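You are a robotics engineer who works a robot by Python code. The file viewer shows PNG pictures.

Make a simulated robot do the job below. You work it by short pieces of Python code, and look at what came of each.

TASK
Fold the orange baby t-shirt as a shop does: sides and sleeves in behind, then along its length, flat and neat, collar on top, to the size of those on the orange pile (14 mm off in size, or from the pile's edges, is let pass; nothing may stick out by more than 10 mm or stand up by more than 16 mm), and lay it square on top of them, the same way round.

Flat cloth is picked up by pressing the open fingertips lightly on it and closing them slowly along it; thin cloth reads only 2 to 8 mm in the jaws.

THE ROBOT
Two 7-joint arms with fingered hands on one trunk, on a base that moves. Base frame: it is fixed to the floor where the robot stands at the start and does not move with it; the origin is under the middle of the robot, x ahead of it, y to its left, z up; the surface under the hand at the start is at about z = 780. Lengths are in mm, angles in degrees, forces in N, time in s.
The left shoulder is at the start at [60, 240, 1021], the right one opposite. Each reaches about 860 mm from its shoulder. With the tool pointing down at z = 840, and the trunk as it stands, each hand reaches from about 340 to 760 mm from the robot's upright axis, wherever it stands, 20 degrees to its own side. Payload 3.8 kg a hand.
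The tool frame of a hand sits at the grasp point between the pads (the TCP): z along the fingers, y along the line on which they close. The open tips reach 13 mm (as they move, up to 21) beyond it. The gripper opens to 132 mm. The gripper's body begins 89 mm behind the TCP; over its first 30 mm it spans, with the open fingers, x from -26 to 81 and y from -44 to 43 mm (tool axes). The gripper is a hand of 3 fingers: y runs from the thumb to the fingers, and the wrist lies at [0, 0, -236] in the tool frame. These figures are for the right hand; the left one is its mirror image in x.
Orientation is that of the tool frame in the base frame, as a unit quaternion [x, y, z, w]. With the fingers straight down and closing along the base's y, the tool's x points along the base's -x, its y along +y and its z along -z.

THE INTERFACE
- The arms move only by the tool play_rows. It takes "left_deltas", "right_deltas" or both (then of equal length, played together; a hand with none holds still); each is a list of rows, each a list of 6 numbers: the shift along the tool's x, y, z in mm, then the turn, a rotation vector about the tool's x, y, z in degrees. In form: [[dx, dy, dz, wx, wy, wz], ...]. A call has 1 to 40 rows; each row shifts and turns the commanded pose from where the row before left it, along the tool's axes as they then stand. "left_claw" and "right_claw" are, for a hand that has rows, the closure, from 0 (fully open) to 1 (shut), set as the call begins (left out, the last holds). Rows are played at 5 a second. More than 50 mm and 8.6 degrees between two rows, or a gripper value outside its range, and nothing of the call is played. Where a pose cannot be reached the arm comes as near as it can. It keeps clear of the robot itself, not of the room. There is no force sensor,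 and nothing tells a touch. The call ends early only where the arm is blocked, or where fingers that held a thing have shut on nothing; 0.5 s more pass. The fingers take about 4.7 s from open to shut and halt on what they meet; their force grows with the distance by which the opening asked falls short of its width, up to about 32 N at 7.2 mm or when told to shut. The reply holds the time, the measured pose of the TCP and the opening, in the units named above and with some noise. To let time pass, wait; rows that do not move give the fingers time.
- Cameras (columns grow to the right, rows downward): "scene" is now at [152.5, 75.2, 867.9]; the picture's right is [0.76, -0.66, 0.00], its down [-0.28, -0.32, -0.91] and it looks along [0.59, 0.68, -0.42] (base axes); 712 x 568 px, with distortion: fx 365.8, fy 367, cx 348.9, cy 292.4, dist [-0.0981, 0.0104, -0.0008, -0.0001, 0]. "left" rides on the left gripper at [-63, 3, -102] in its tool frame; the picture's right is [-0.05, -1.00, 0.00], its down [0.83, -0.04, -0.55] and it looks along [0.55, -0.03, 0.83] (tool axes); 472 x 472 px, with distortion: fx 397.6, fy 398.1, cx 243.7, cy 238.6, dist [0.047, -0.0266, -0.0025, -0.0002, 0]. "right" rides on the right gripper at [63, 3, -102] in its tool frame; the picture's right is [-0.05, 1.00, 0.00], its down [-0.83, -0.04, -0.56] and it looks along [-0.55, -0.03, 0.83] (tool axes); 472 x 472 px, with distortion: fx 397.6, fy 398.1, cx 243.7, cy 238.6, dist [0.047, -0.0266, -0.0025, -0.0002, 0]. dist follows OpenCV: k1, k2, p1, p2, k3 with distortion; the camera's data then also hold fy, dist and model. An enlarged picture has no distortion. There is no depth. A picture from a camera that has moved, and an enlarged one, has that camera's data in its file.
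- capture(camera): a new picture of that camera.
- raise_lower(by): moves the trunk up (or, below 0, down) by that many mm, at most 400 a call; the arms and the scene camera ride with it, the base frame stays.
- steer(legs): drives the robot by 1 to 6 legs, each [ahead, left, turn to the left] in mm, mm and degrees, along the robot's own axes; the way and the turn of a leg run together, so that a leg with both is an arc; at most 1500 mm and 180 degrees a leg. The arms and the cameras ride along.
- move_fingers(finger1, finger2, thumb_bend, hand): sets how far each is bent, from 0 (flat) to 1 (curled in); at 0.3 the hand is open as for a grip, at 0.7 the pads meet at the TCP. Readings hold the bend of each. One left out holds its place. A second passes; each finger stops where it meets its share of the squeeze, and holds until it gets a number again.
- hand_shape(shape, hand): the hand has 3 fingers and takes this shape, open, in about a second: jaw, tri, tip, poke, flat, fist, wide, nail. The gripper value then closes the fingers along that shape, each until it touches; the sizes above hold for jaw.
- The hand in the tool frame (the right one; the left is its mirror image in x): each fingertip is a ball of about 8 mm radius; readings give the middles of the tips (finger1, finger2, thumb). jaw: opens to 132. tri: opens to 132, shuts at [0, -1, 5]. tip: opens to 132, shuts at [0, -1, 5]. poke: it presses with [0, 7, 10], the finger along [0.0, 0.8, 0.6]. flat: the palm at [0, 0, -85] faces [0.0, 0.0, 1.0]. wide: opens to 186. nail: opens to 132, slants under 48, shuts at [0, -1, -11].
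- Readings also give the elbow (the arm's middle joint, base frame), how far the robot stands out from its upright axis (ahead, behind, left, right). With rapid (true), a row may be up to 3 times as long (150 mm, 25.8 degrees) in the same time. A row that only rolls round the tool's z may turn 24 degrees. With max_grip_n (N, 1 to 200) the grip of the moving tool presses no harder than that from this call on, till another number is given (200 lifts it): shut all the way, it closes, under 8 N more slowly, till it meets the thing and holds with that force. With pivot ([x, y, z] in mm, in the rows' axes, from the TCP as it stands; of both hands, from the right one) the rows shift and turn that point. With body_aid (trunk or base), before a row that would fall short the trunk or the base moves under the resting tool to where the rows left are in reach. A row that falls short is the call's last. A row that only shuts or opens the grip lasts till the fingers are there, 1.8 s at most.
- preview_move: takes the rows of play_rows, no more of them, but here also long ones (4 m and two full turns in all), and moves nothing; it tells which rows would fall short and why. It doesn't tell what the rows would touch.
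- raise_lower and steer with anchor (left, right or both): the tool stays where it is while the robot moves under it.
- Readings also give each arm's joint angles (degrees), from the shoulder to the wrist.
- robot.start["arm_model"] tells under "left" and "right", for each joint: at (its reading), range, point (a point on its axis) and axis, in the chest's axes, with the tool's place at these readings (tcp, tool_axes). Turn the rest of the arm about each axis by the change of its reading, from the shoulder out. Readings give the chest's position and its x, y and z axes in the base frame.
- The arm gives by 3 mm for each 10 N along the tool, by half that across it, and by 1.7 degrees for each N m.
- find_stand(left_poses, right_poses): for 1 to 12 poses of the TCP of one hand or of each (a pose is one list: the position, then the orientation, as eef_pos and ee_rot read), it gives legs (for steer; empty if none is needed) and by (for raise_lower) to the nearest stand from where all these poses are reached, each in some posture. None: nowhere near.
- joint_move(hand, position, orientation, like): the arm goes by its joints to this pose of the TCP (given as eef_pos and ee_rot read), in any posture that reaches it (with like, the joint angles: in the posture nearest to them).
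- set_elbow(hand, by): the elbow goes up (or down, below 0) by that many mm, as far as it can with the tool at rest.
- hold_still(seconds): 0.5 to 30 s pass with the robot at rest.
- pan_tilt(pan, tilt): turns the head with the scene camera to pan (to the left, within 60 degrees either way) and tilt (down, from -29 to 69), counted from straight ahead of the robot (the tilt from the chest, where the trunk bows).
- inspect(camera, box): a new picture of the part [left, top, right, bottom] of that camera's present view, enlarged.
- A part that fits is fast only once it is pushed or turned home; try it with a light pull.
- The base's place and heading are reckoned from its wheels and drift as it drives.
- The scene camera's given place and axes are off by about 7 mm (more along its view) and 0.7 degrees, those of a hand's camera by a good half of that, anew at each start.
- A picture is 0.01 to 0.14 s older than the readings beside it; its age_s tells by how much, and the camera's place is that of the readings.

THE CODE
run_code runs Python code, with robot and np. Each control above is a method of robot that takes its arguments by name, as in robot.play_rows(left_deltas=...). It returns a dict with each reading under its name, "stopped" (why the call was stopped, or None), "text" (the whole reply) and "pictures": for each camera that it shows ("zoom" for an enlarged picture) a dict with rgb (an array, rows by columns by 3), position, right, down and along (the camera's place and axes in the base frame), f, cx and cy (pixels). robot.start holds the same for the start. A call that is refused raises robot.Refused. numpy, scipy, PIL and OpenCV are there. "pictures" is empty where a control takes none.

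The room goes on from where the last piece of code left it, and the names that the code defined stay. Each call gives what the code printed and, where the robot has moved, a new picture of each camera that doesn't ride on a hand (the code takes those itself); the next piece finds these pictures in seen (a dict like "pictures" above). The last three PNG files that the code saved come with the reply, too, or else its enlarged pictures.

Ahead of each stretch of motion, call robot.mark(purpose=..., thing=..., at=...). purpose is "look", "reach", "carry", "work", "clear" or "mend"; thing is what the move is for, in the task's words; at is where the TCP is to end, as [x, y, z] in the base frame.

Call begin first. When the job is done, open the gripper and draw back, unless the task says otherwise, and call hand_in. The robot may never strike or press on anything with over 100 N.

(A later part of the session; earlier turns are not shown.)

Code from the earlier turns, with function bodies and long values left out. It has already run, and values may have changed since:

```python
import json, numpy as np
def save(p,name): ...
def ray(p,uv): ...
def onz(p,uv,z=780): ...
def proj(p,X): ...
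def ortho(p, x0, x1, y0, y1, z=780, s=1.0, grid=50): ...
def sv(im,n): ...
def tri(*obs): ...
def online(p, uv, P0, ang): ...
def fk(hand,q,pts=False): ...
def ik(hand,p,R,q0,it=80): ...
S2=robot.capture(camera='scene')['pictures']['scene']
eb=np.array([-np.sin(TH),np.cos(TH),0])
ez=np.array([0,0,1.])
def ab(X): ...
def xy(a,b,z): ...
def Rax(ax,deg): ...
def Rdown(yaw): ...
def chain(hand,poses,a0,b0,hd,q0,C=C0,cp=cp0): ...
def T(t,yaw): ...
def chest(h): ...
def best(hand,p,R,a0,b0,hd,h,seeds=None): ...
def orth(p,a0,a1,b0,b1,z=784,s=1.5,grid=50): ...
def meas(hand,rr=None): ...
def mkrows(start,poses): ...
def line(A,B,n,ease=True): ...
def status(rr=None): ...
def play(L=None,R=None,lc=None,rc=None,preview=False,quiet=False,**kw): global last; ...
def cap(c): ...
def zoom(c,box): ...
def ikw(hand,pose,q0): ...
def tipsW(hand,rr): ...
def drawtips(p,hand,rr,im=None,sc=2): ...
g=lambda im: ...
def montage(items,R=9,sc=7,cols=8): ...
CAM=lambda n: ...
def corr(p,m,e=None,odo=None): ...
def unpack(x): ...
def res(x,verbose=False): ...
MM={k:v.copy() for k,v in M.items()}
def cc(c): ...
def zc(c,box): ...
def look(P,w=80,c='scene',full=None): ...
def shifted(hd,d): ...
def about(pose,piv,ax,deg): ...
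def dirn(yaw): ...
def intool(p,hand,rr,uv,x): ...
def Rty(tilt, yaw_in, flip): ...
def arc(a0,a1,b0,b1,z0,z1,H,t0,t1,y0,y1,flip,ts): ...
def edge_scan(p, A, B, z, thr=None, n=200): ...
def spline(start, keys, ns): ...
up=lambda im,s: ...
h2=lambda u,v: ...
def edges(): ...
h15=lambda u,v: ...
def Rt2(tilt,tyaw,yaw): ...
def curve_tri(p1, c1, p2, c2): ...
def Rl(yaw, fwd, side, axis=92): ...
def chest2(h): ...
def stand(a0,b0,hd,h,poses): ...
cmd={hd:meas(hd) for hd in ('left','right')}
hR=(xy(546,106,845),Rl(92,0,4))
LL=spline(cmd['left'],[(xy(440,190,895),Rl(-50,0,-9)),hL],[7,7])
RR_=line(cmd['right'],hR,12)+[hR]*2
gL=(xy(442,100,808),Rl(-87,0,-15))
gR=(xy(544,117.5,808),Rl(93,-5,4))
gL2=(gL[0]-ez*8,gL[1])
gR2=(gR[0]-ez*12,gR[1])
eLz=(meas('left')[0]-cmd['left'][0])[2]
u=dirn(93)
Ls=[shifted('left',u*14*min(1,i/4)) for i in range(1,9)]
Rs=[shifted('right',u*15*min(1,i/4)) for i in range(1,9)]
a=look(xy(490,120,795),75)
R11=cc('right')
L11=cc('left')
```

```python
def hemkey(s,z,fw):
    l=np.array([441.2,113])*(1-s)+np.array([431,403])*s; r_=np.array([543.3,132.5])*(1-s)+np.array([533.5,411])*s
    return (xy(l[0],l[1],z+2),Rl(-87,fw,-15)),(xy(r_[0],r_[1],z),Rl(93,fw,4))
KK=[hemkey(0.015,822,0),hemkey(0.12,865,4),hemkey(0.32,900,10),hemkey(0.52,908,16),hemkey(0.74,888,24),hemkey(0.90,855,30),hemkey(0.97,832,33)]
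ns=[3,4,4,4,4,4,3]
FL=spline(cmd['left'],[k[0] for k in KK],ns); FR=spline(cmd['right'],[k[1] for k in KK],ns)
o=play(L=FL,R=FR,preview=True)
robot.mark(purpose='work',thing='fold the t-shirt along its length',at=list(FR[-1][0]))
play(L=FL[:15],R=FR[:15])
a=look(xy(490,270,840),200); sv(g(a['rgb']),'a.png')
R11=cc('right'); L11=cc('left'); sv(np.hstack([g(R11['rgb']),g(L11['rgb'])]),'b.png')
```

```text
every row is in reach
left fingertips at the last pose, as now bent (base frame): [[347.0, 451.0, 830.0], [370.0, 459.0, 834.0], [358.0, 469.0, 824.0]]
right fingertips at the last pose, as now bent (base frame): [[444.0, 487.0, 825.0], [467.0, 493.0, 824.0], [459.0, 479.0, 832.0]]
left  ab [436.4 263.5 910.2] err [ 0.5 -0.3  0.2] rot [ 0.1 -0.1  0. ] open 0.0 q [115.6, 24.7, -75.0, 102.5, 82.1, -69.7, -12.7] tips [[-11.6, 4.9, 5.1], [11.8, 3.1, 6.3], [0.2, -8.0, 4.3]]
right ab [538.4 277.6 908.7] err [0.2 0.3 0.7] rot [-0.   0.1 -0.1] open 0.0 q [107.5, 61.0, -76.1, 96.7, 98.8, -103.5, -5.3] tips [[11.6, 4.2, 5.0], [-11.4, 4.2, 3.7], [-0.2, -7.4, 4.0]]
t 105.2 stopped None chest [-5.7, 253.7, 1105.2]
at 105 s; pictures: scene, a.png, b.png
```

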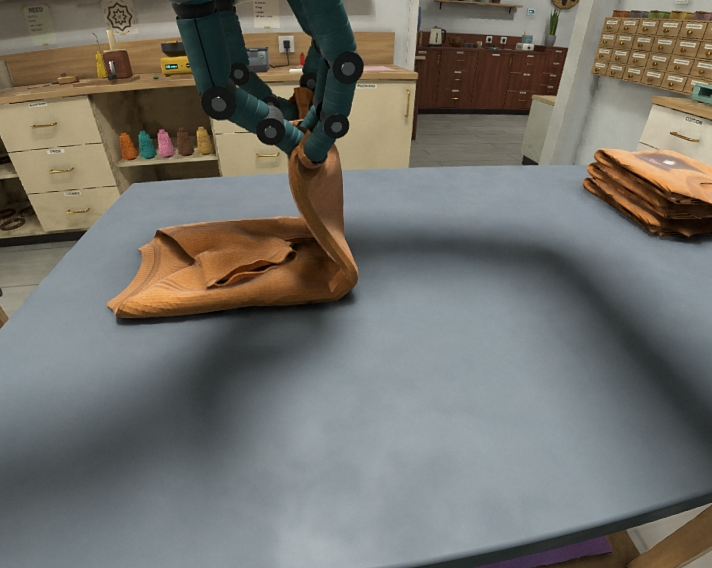

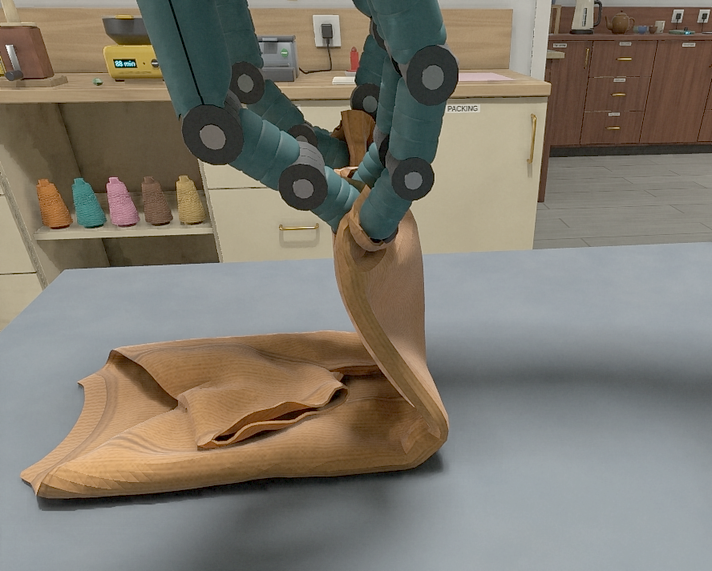

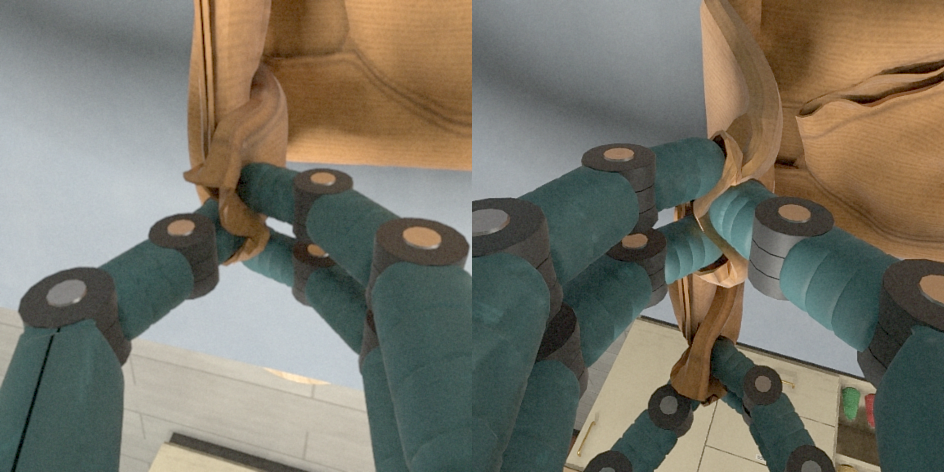

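```python
play(L=FL[15:24],R=FR[15:24])
a=look(xy(490,350,810),170); sv(g(a['rgb']),'a.png')
R11=cc('right'); L11=cc('left'); sv(np.hstack([g(R11['rgb']),g(L11['rgb'])]),'b.png')
Sn=cc('scene'); sv(np.hstack([orth(Sn,380,600,230,480,z=790,s=2,grid=20),orth(L11,380,600,230,480,z=790,s=2,grid=20),orth(R11,380,600,230,480,z=790,s=2,grid=20)]),'c.png')
```

```text
left  ab [432.2 381.9 848.7] err [ 0.4  0.2 -0.4] rot [-0.1 -0.1  0.3] open 0.0 q [95.7, 46.3, -72.5, 107.7, 88.6, -53.6, -40.0] tips [[-11.6, 4.9, 5.1], [11.8, 3.1, 6.3], [0.2, -8.0, 4.3]]
right ab [534.6 390.  846.4] err [ 0.4 -0.5 -0.7] rot [ 0.  -0.   0.2] open 0.0 q [114.3, 27.1, -94.7, 57.2, 101.0, -105.8, -13.6] tips [[11.6, 4.2, 5.0], [-11.4, 4.2, 3.7], [-0.2, -7.4, 4.0]]
t 107.6 stopped None chest [-5.7, 253.6, 1105.2]
at 108 s; pictures: scene, a.png, b.png, c.png
```

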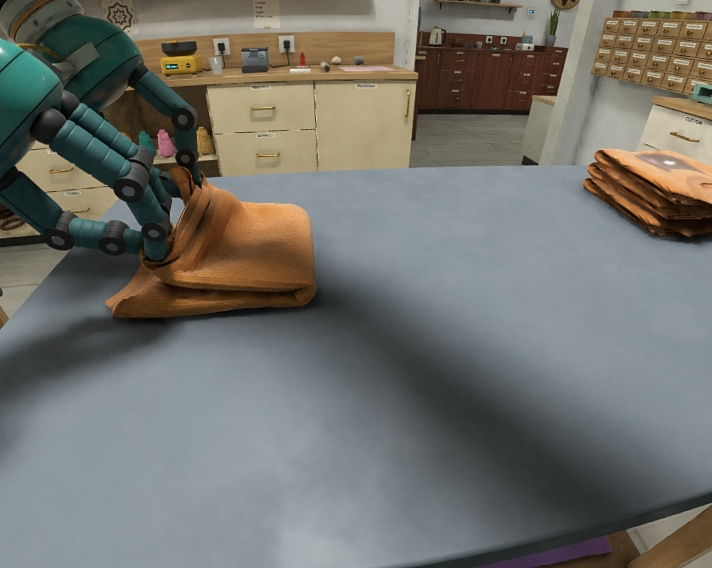

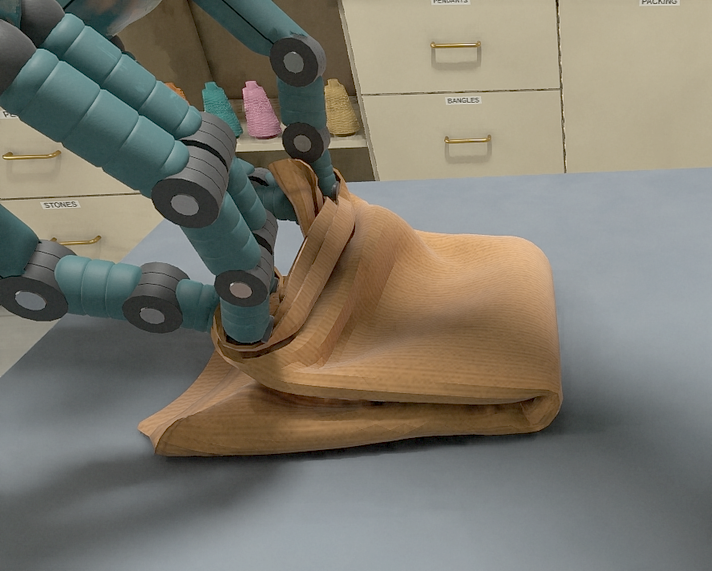

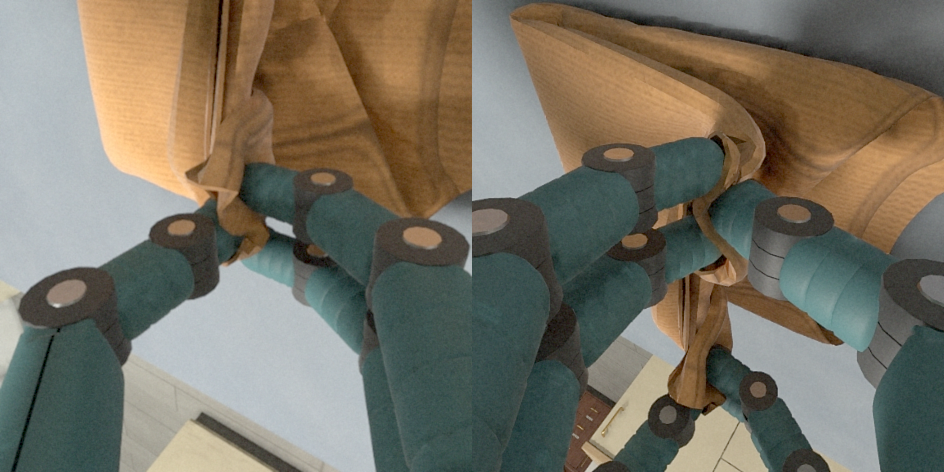

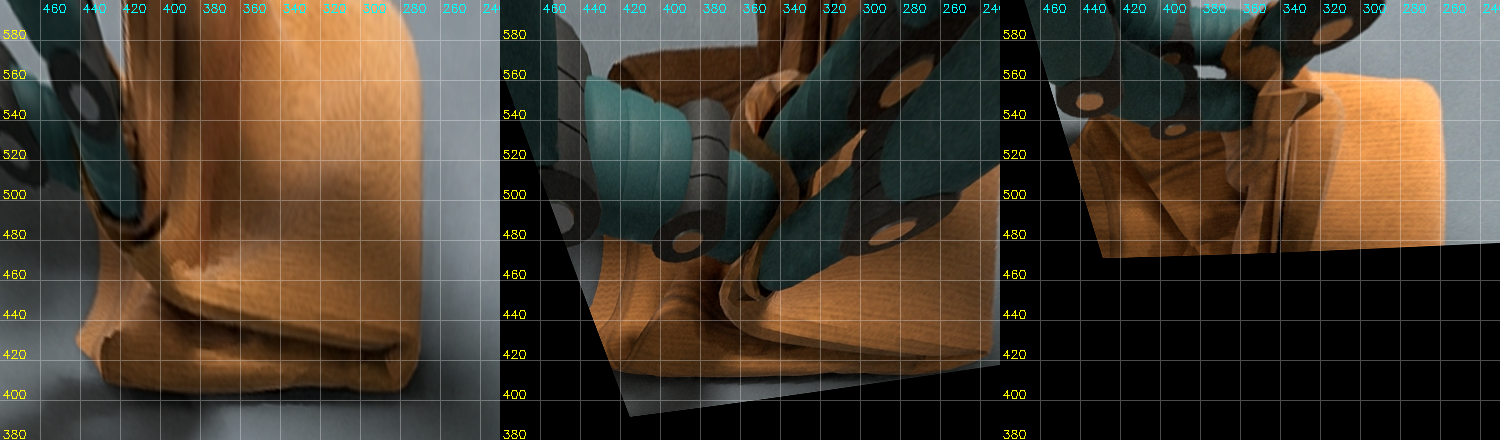

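```python
KK=[((xy(431,397,833),Rl(-87,33,-15)),(xy(533.5,404,831),Rl(93,33,4))),((xy(430.5,405,817),Rl(-87,35,-15)),(xy(533,411,815),Rl(93,35,4)))]
play(L=spline(cmd['left'],[k[0] for k in KK],[3,3]),R=spline(cmd['right'],[k[1] for k in KK],[3,3]))
a=look(xy(490,360,800),150); sv(g(a['rgb']),'a.png')
R11=cc('right'); L11=cc('left'); sv(np.hstack([g(R11['rgb']),g(L11['rgb'])]),'b.png')
Sn=cc('scene'); sv(np.hstack([orth(Sn,380,600,230,480,z=790,s=2,grid=20),orth(L11,380,600,230,480,z=790,s=2,grid=20),orth(R11,380,600,230,480,z=790,s=2,grid=20)]),'c.png')
```

```text
left  ab [431.  404.3 816.6] err [ 0.5 -0.7 -0.4] rot [-0.  -0.   0.1] open 0.0 q [89.3, 48.3, -71.4, 104.3, 92.7, -50.3, -51.3] tips [[-11.6, 4.9, 5.1], [11.8, 3.1, 6.3], [0.2, -8.0, 4.3]]
right ab [533.3 410.5 814.4] err [ 0.3 -0.5 -0.6] rot [-0.3  0.1 -0. ] open 0.0 q [111.3, 14.8, -96.9, 37.9, 98.0, -108.2, -21.3] tips [[11.6, 4.2, 5.0], [-11.4, 4.2, 3.7], [-0.2, -7.4, 4.0]]
t 109.1 stopped None chest [-5.8, 253.8, 1105.1]
at 109 s; pictures: scene, a.png, b.png, c.png
```

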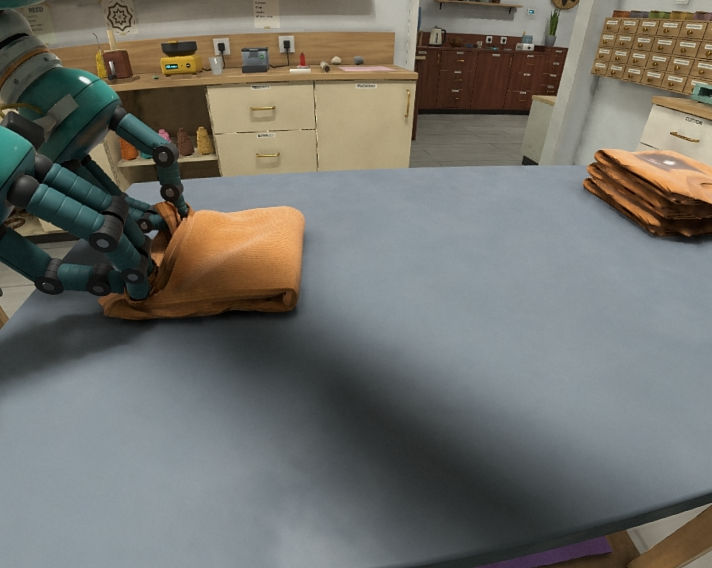

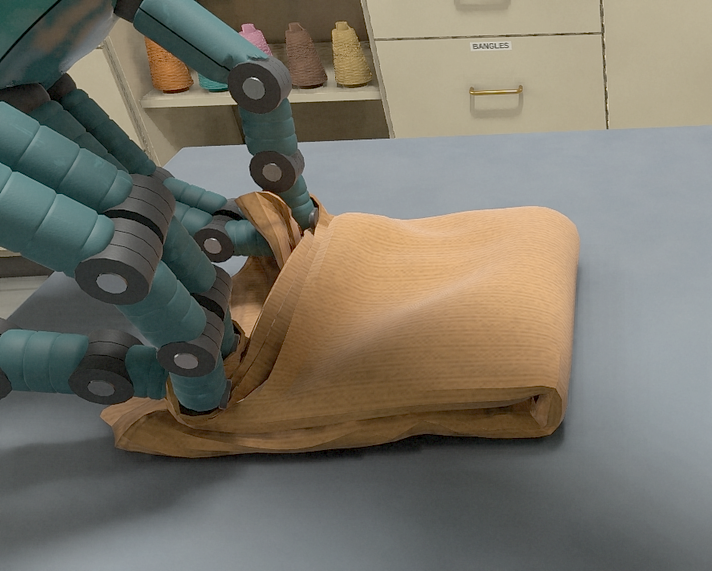

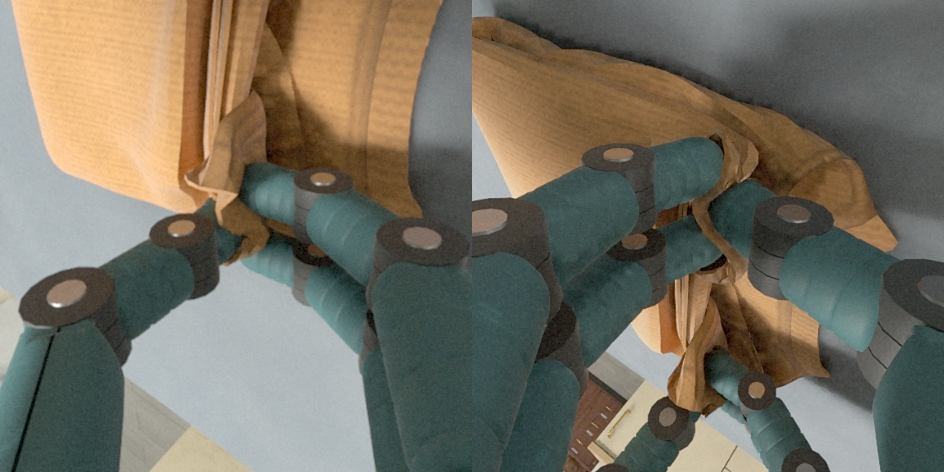

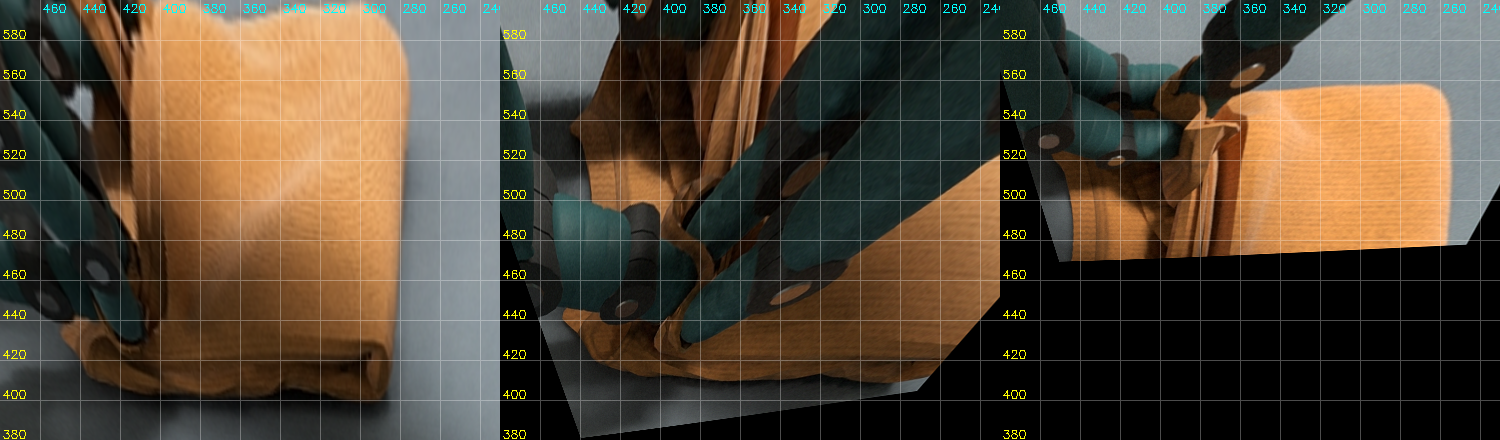

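```python
robot.mark(purpose='clear',thing='hem of the t-shirt',at=list(xy(533,447,824)))
KK=[((xy(430.5,415,825),Rl(-87,27,-15)),(xy(533,421,823),Rl(93,27,4))),((xy(430.5,432,824),Rl(-87,15,-15)),(xy(533,438,822),Rl(93,15,4)))]
play(L=spline(cmd['left'],[k[0] for k in KK],[5,4]),R=spline(cmd['right'],[k[1] for k in KK],[5,4]),lc=0.76,rc=0.76)
a=look(xy(490,370,800),150); sv(g(a['rgb']),'a.png')
R11=cc('right'); L11=cc('left'); sv(np.hstack([g(R11['rgb']),g(L11['rgb'])]),'b.png')
Sn=cc('scene'); sv(np.hstack([orth(Sn,380,600,230,480,z=790,s=2,grid=20),orth(L11,380,600,230,480,z=790,s=2,grid=20),orth(R11,380,600,230,480,z=790,s=2,grid=20)]),'c.png')
```

```text
left  ab [430.5 431.7 823.7] err [ 0.  -0.3 -0.3] rot [0.  0.2 0.2] open 32.6 q [100.6, 46.5, -78.5, 109.1, 78.5, -62.5, -30.7] tips [[-12.4, 23.9, 5.4], [11.7, 23.5, 5.4], [-0.1, -25.1, 4.7]]
right ab [533.4 437.4 821.6] err [ 0.4 -0.6 -0.4] rot [ 0.1  0.2 -0.2] open 32.0 q [111.7, 30.1, -89.6, 61.0, 100.0, -92.3, -11.5] tips [[12.9, 23.7, 5.5], [-11.8, 24.4, 4.8], [-0.2, -25.2, 4.7]]
t 111.6 stopped None chest [-5.6, 253.7, 1104.9]
at 112 s; pictures: scene, a.png, b.png, c.png
```

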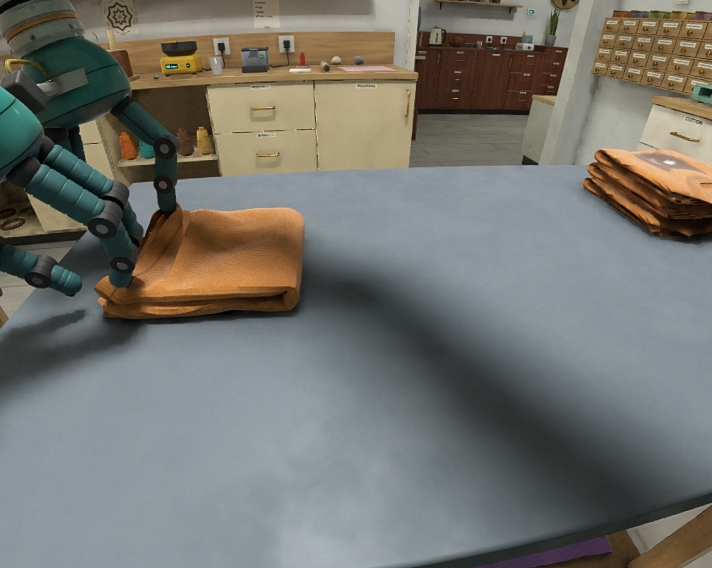

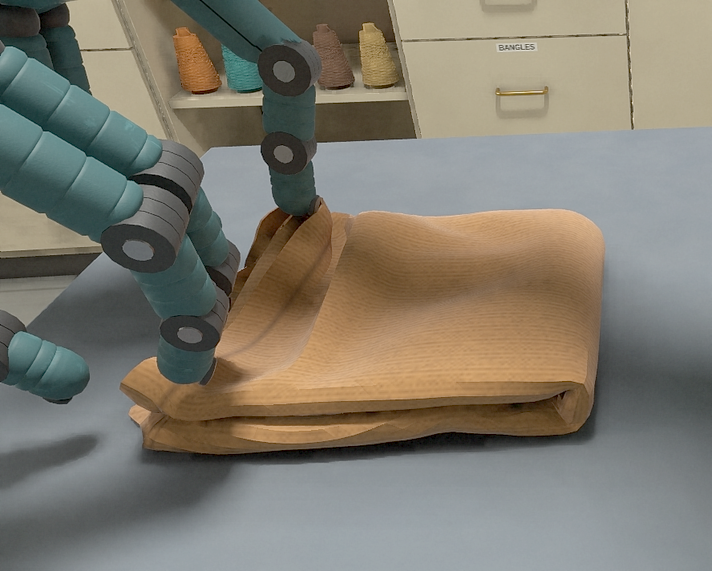

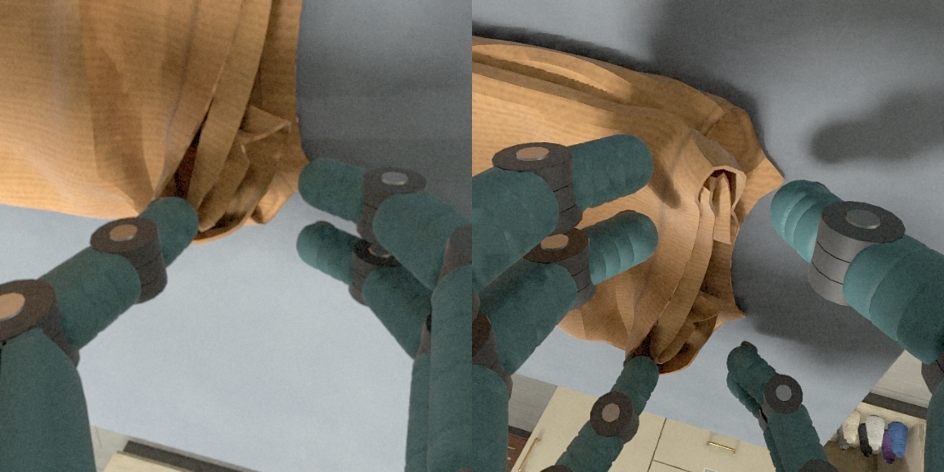

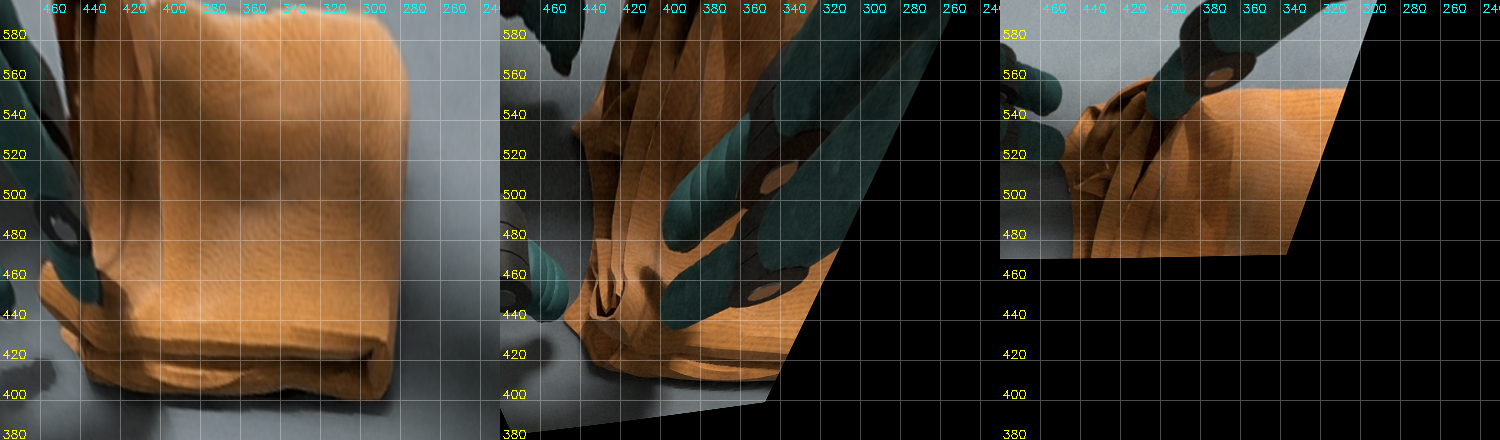

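```python
KK=[((xy(430.5,440,840),Rl(-87,8,-15)),(xy(533,442,842),Rl(93,8,4))),((xy(428,425,862),Rl(-87,0,-15)),(xy(533,415,862),Rl(93,0,4)))]
play(L=spline(cmd['left'],[k[0] for k in KK],[3,3]),R=spline(cmd['right'],[k[1] for k in KK],[3,3]))
a=look(xy(490,400,800),95); sv(g(a['rgb']),'a.png')
R11=cc('right'); L11=cc('left'); sv(up(np.hstack([g(R11['rgb']),g(L11['rgb'])]),1.5),'b.png')
Sn=cc('scene'); sv(np.hstack([orth(L11,380,600,230,480,z=800,s=2.5,grid=20),orth(R11,380,600,230,480,z=800,s=2.5,grid=20)]),'c.png')
```

```text
left  ab [428.1 424.8 861.7] err [ 0.1 -0.2 -0.3] rot [-0.1 -0.   0.1] open 32.6 q [110.6, 39.5, -80.9, 110.1, 76.1, -77.3, -18.4] tips [[-12.4, 23.9, 5.4], [11.7, 23.5, 5.4], [-0.1, -25.1, 4.7]]
right ab [533.8 413.8 861.2] err [ 0.8 -1.2 -0.8] rot [-0.2 -0.1  0.1] open 32.0 q [111.1, 47.9, -84.7, 83.7, 100.5, -81.4, -6.1] tips [[12.9, 23.7, 5.5], [-11.8, 24.4, 4.8], [-0.2, -25.2, 4.7]]
t 113.4 stopped None chest [-6.1, 253.1, 1106.4]
at 113 s; pictures: scene, a.png, b.png, c.png
```

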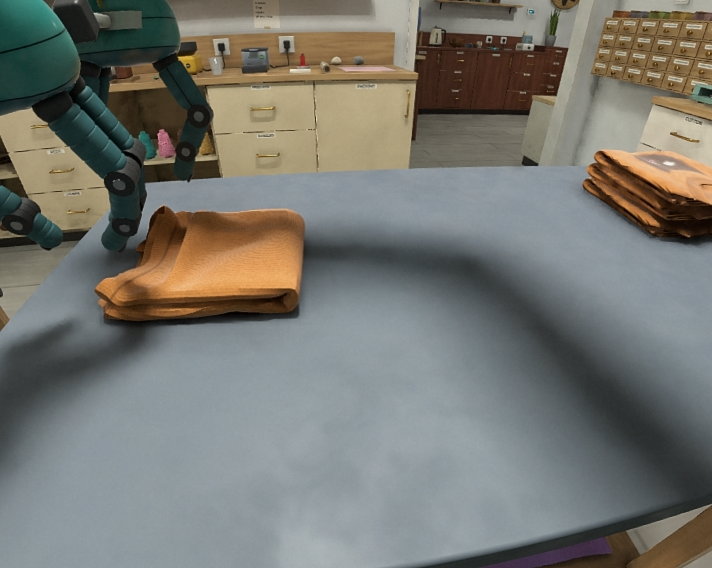

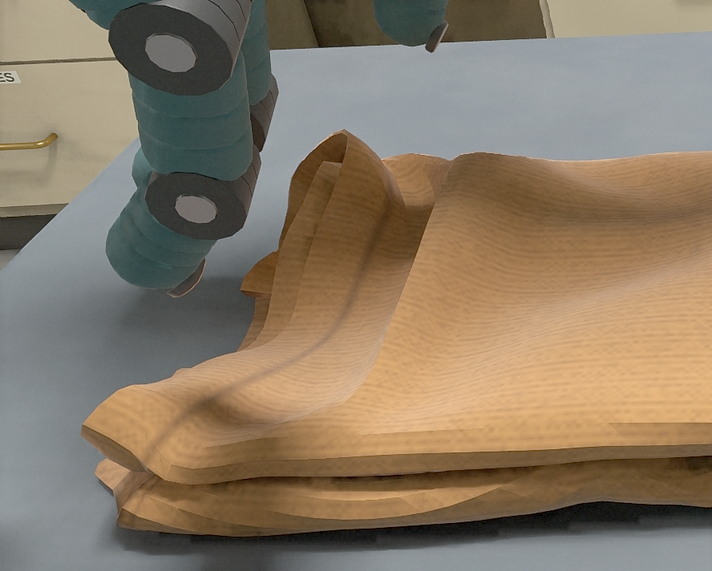

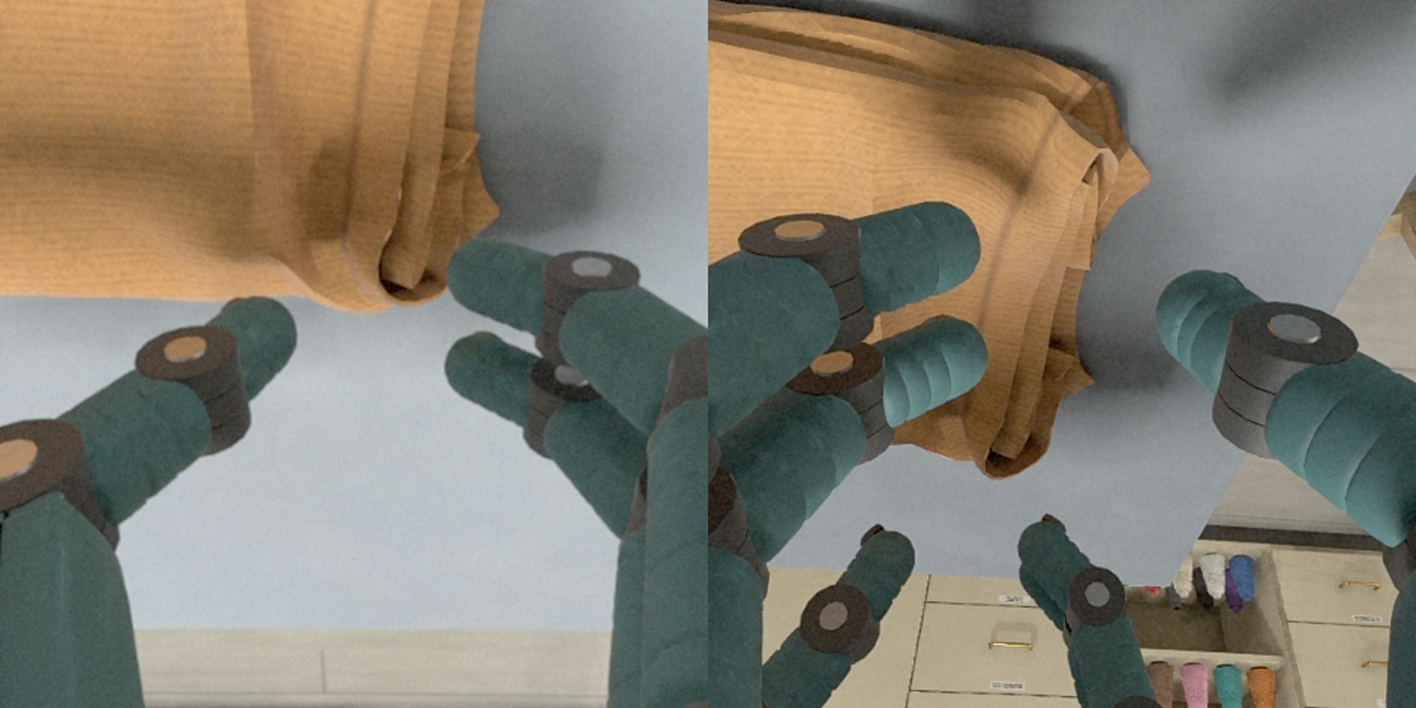

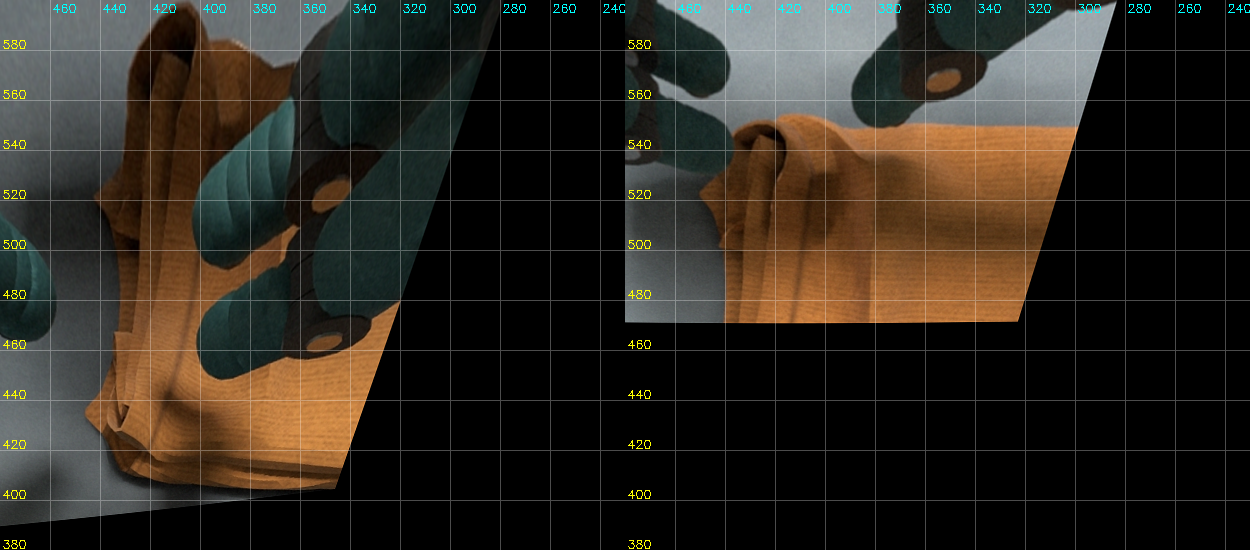

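```python
hl=lambda u,v:h15(u-708,v)
for nm,o in {'hemF':[(a,(343,131)),(R11,h15(385,305)),(L11,hl(990,476))],'hemN':[(a,(82,430)),(L11,hl(1105,150))],'neckF':[(a,(241,291)),(R11,h15(499,213)),(L11,hl(1093,381))],'neckN':[(a,(95,472)),(L11,hl(1150,178))],'shN':[(a,(118,522)),(L11,hl(1107,86))],'flapF':[(R11,h15(477,133)),(L11,hl(1076,352))]}.items():
    t=tri(*o); print(nm,ab(t[0]),t[1])
print('L only',ab(onz(L11,[hl(1150,178),hl(1093,381),hl(1107,86),hl(1124,140)],789)))
print('R only',ab(onz(R11,[h15(499,213),h15(476,20),h15(440,290)],786)))
Sn=cc('scene'); b=look(xy(480,290,795),80); sv(g(b['rgb']),'a.png')
print('scene',ab(onz(a,[(95,472),(241,291)],787)))
for z in (793,): print('fold',[edge_scan(Sn,(a_,240),(a_,320),z)[1].round(1) for a_ in (415,430,460,500,540)])
sv(orth(Sn,380,620,240,480,z=795,s=3,grid=20),'b.png')
```

```text
hemF [538.3 412.7 829.1] [3.3, 4.5, 5.9]
hemN [418.  434.3 812.9] [3.3, 3.3]
neckF [526.5 448.8 789. ] [5.4, 4.0, 7.3]
neckN [439.9 451.1 786.6] [3.7, 3.7]
shN [414.4 434.5 790.4] [3.1, 3.1]
flapF [499.9 437.4 805.8] [3.6, 3.6]
L only [[441.6 448.4 789. ]
 [534.6 444.2 789. ]
 [417.5 432.6 789. ]
 [431.1 439.2 789. ]]
R only [[526.9 453.5 786. ]
 [475.4 441.3 786. ]
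 [552.9 436.8 786. ]]
scene [[435.3 452.1 787. ]
 [519.2 447.9 787. ]]
fold [np.float64(283.8), np.float64(282.6), np.float64(279.8), np.float64(277.4), np.float64(276.2)]
at 113 s; pictures: a.png, b.png
```

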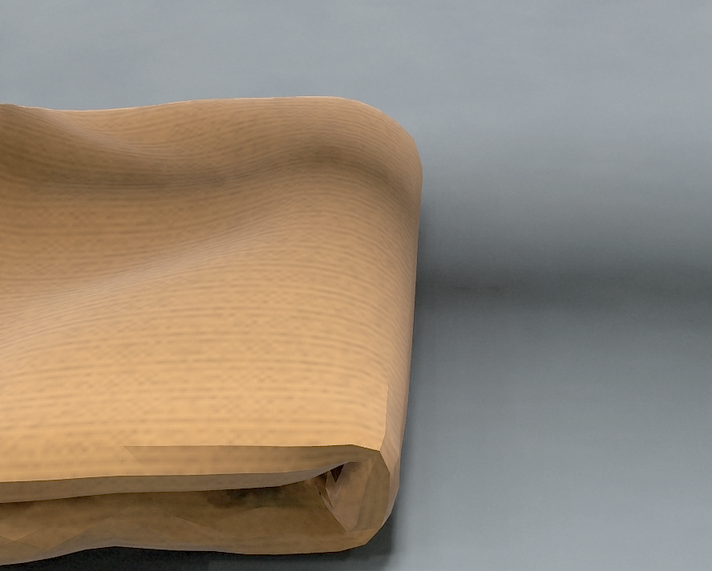

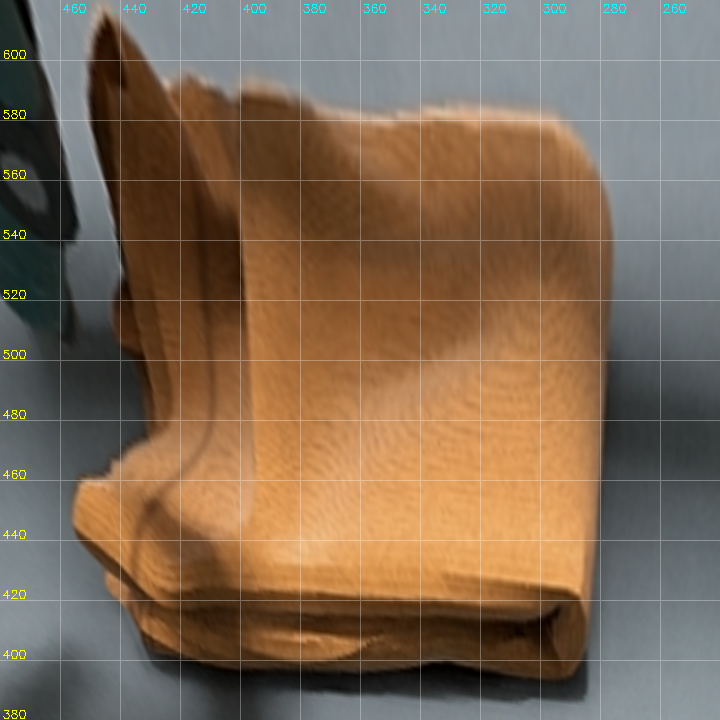

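```python
print('cabinet',ab(onz(corr(S2,MM['scene']),[(505,362),(660,490),(711,540)],0)))
# openings: left 36 (tips +-26.5), right 41 (tips +-29)
gL=(xy(431,428.5,800),Rl(-91,6,-13,89)); gR=(xy(530,433,800),Rl(89,7,4,89))
robot.mark(purpose='reach',thing='collar end of the folded t-shirt',at=list(gR[0]))
KL=[(gL[0]-eb*6+ez*34,gL[1]),(gL[0]-eb*1+ez*14,gL[1]),(gL[0]+ez*5,gL[1])]
KR=[(gR[0]-eb*16+ez*36,gR[1]),(gR[0]-eb*4+ez*14,gR[1]),(gR[0]+ez*4,gR[1])]
play(L=spline(cmd['left'],KL,[4,3,3]),R=spline(cmd['right'],KR,[4,3,3]),lc=0.73,rc=0.69)
a=look(xy(480,410,800),115); sv(g(a['rgb']),'a.png')
R11=cc('right'); L11=cc('left'); sv(up(np.hstack([g(R11['rgb']),g(L11['rgb'])]),1.5),'b.png')
```

```text
cabinet [[ 1676.8 -1346.3     0. ]
 [  733.8 -1347.2     0. ]
 [  522.9 -1320.6     0. ]]
left  ab [430.8 427.6 805.6] err [-0.2 -0.9  0.6] rot [-0.2 -0.  -0.1] open 36.4 q [102.8, 40.4, -81.8, 106.3, 74.8, -68.9, -29.2] tips [[-12.3, 25.2, 5.3], [12.7, 25.6, 5.0], [-0.3, -26.5, 4.5]]
right ab [530.5 432.7 803.6] err [ 0.5 -0.3 -0.4] rot [-0.1 -0.1 -0. ] open 41.1 q [108.1, 36.9, -87.8, 71.3, 98.2, -83.5, -4.4] tips [[12.6, 28.4, 4.9], [-11.8, 27.8, 5.4], [0.0, -29.4, 4.0]]
t 115.8 stopped None chest [-6.1, 253.1, 1106.5]
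at 116 s; pictures: scene, a.png, b.png
```

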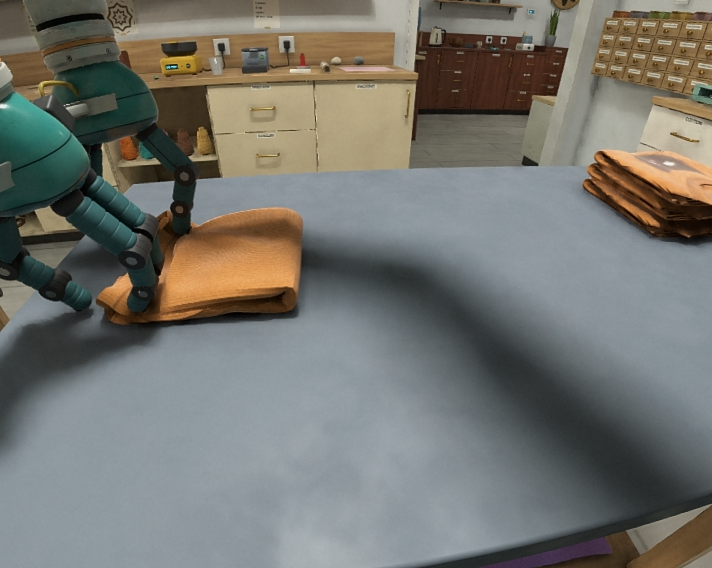

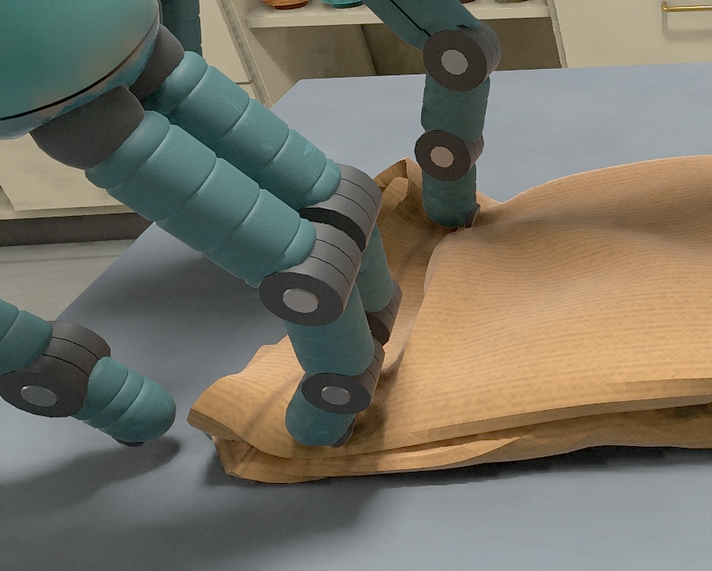

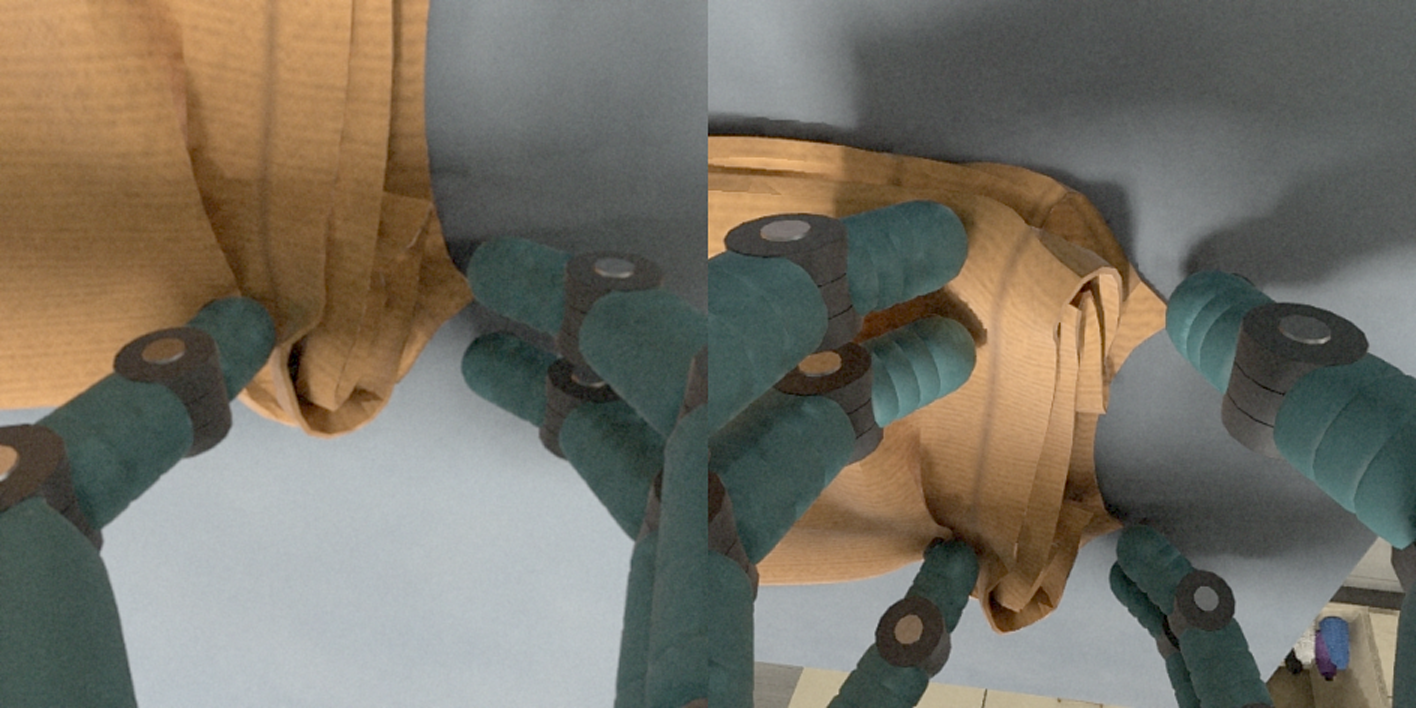

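```python
u=dirn(89)
pl=about(cmd['left'],cmd['left'][0]-25*u-5*ez,np.cross(ez,u),5); pl=(pl[0]-ez*2,pl[1])
pr=shifted('right',-ez*7)
play(L=line(cmd['left'],pl,3),R=line(cmd['right'],pr,3))
a=look(xy(480,420,800),100); sv(g(a['rgb']),'a.png')
R11=cc('right'); L11=cc('left'); sv(up(np.hstack([g(R11['rgb']),g(L11['rgb'])]),1.5),'b.png')
```

```text
left  ab [431.4 429.2 804.4] err [0.4 0.4 3.6] rot [ 0.1 -0.1 -0. ] open 37.1 q [100.4, 42.7, -80.1, 105.9, 76.9, -65.4, -32.4] tips [[-12.3, 25.2, 5.3], [12.7, 25.6, 5.0], [-0.3, -26.5, 4.5]]
right ab [530.4 432.4 798.8] err [ 0.4 -0.6  1.8] rot [-0.1 -0.2 -0. ] open 41.1 q [107.7, 36.7, -87.8, 71.2, 97.7, -83.1, -4.4] tips [[12.6, 28.4, 4.9], [-11.8, 27.8, 5.4], [0.0, -29.4, 4.0]]
t 117.1 stopped None chest [-6.6, 253.0, 1106.5]
at 117 s; pictures: scene, a.png, b.png
```

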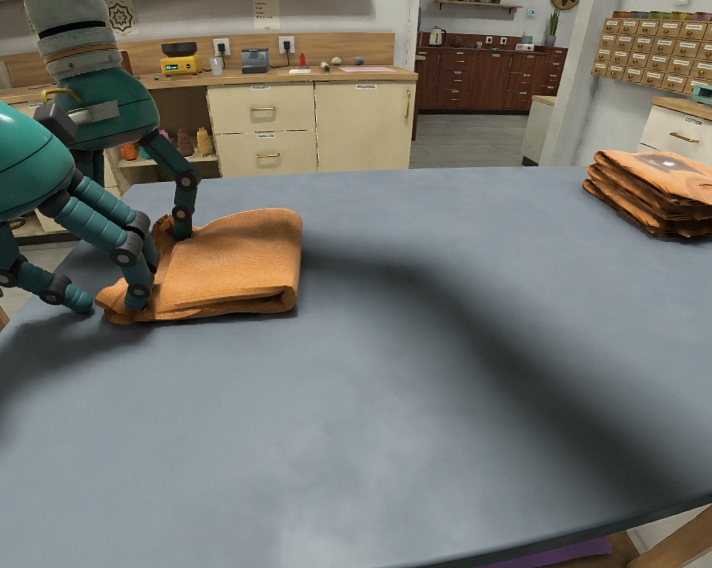

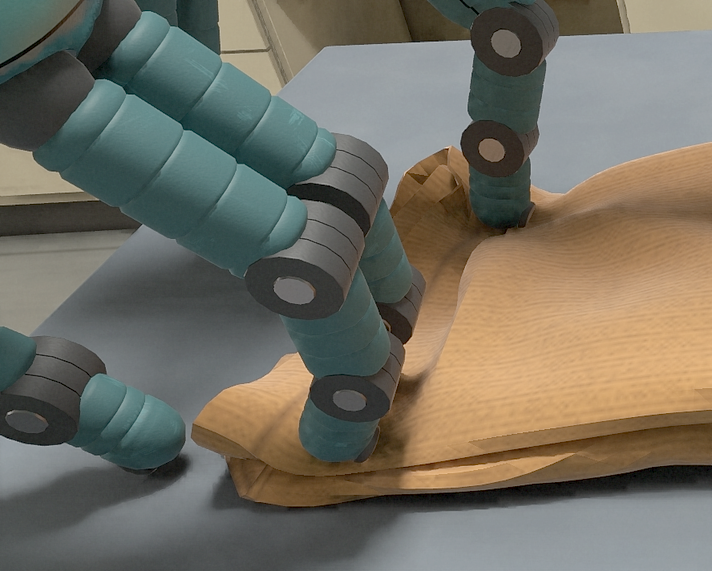

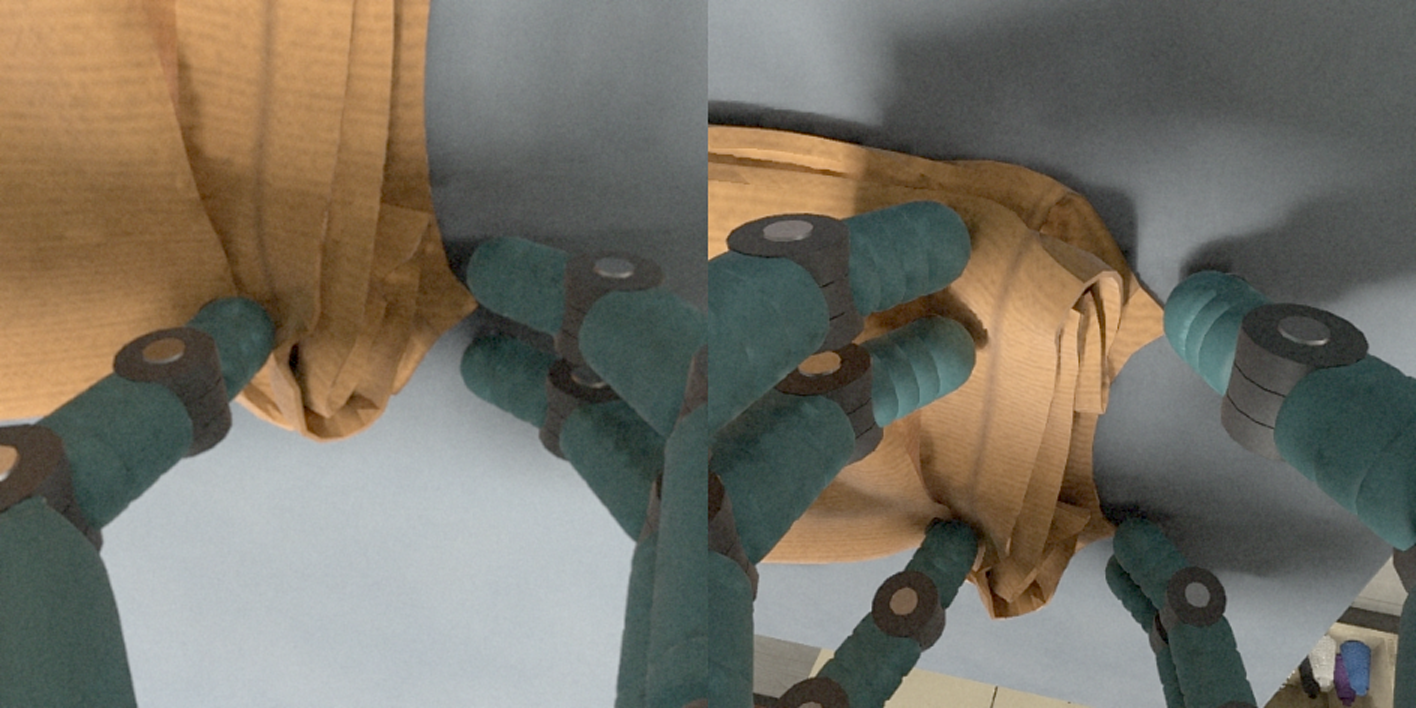

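```python
def scoop(hd,R,d,Pin,zout):
    s=1 if hd=='left' else -1   # inner side sign in tool y
    tin=np.array([0,s*d/2,5.1 if s>0 else 4.2]); tout=np.array([0,-s*d/2,4.3 if s>0 else 5.1])
    p=Pin-R@tin; p[2]=zout-(R@tout)[2]; return (p,R)
PinL=cmd['left'][0]+cmd['left'][1]@np.array([0,26,5.1]); zoL=(cmd['left'][0]+cmd['left'][1]@np.array([0,-26,4.3]))[2]+0.8
PinR=cmd['right'][0]+cmd['right'][1]@np.array([0,-28.7,4.2]); zoR=(cmd['right'][0]+cmd['right'][1]@np.array([0,28.7,5.1]))[2]-0.5
robot.mark(purpose='reach',thing='collar end of the folded t-shirt (pinch)',at=list(xy(530,413,798)))
for dl,tl,dr,tr in ((39,14.5,42,9),(29.5,18.5,29.5,12)):
    pl=scoop('left',Rl(-91,tl,-13,89),dl,PinL,zoL); pr=scoop('right',Rl(89,tr,4,89),dr,PinR,zoR)
    play(L=line(cmd['left'],pl,2,False),R=line(cmd['right'],pr,2,False),lc=1-(dl-16)/132,rc=1-(dr-16.3)/132)
a=look(xy(480,420,800),100); sv(g(a['rgb']),'a.png')
R11=cc('right'); L11=cc('left'); sv(up(np.hstack([g(R11['rgb']),g(L11['rgb'])]),1.5),'b.png')
```

```text
left  ab [431.9 422.3 801.8] err [ 0.5 -0.2  0.4] rot [-0.2 -0.1  0.3] open 17.7 q [99.6, 43.4, -80.0, 105.4, 79.3, -62.0, -35.7] tips [[-11.8, 10.3, 1.0], [11.7, 10.0, 2.1], [0.2, -5.5, -2.5]]
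right ab [530.9 424.7 796.2] err [ 1.  -0.7 -0.1] rot [ 0.1 -0.2 -0.1] open 20.4 q [108.7, 36.6, -90.0, 71.0, 99.1, -83.5, -4.5] tips [[12.2, 10.8, 0.9], [-11.3, 9.7, 0.9], [-0.7, -8.1, -3.1]]
t 118.1 stopped None chest [-6.1, 253.4, 1105.4]
left  ab [431.8 418.5 802.9] err [0.5 0.5 1.8] rot [ 0.  -0.1  0.3] open 10.5 q [97.8, 44.4, -78.6, 104.9, 81.9, -59.5, -39.2] tips [[-12.1, 12.2, 4.4], [12.1, 12.2, 5.4], [-0.8, -11.2, 2.6]]
right ab [529.8 419.9 797.8] err [-0.   0.6  1.8] rot [ 0.1  0.  -0.4] open 10.2 q [109.2, 35.2, -90.6, 69.0, 99.7, -86.3, -5.0] tips [[11.8, 10.5, 5.2], [-12.2, 12.7, 4.1], [-0.8, -10.0, 1.6]]
t 119.3 stopped None chest [-6.4, 253.5, 1105.6]
at 120 s; pictures: scene, a.png, b.png
```

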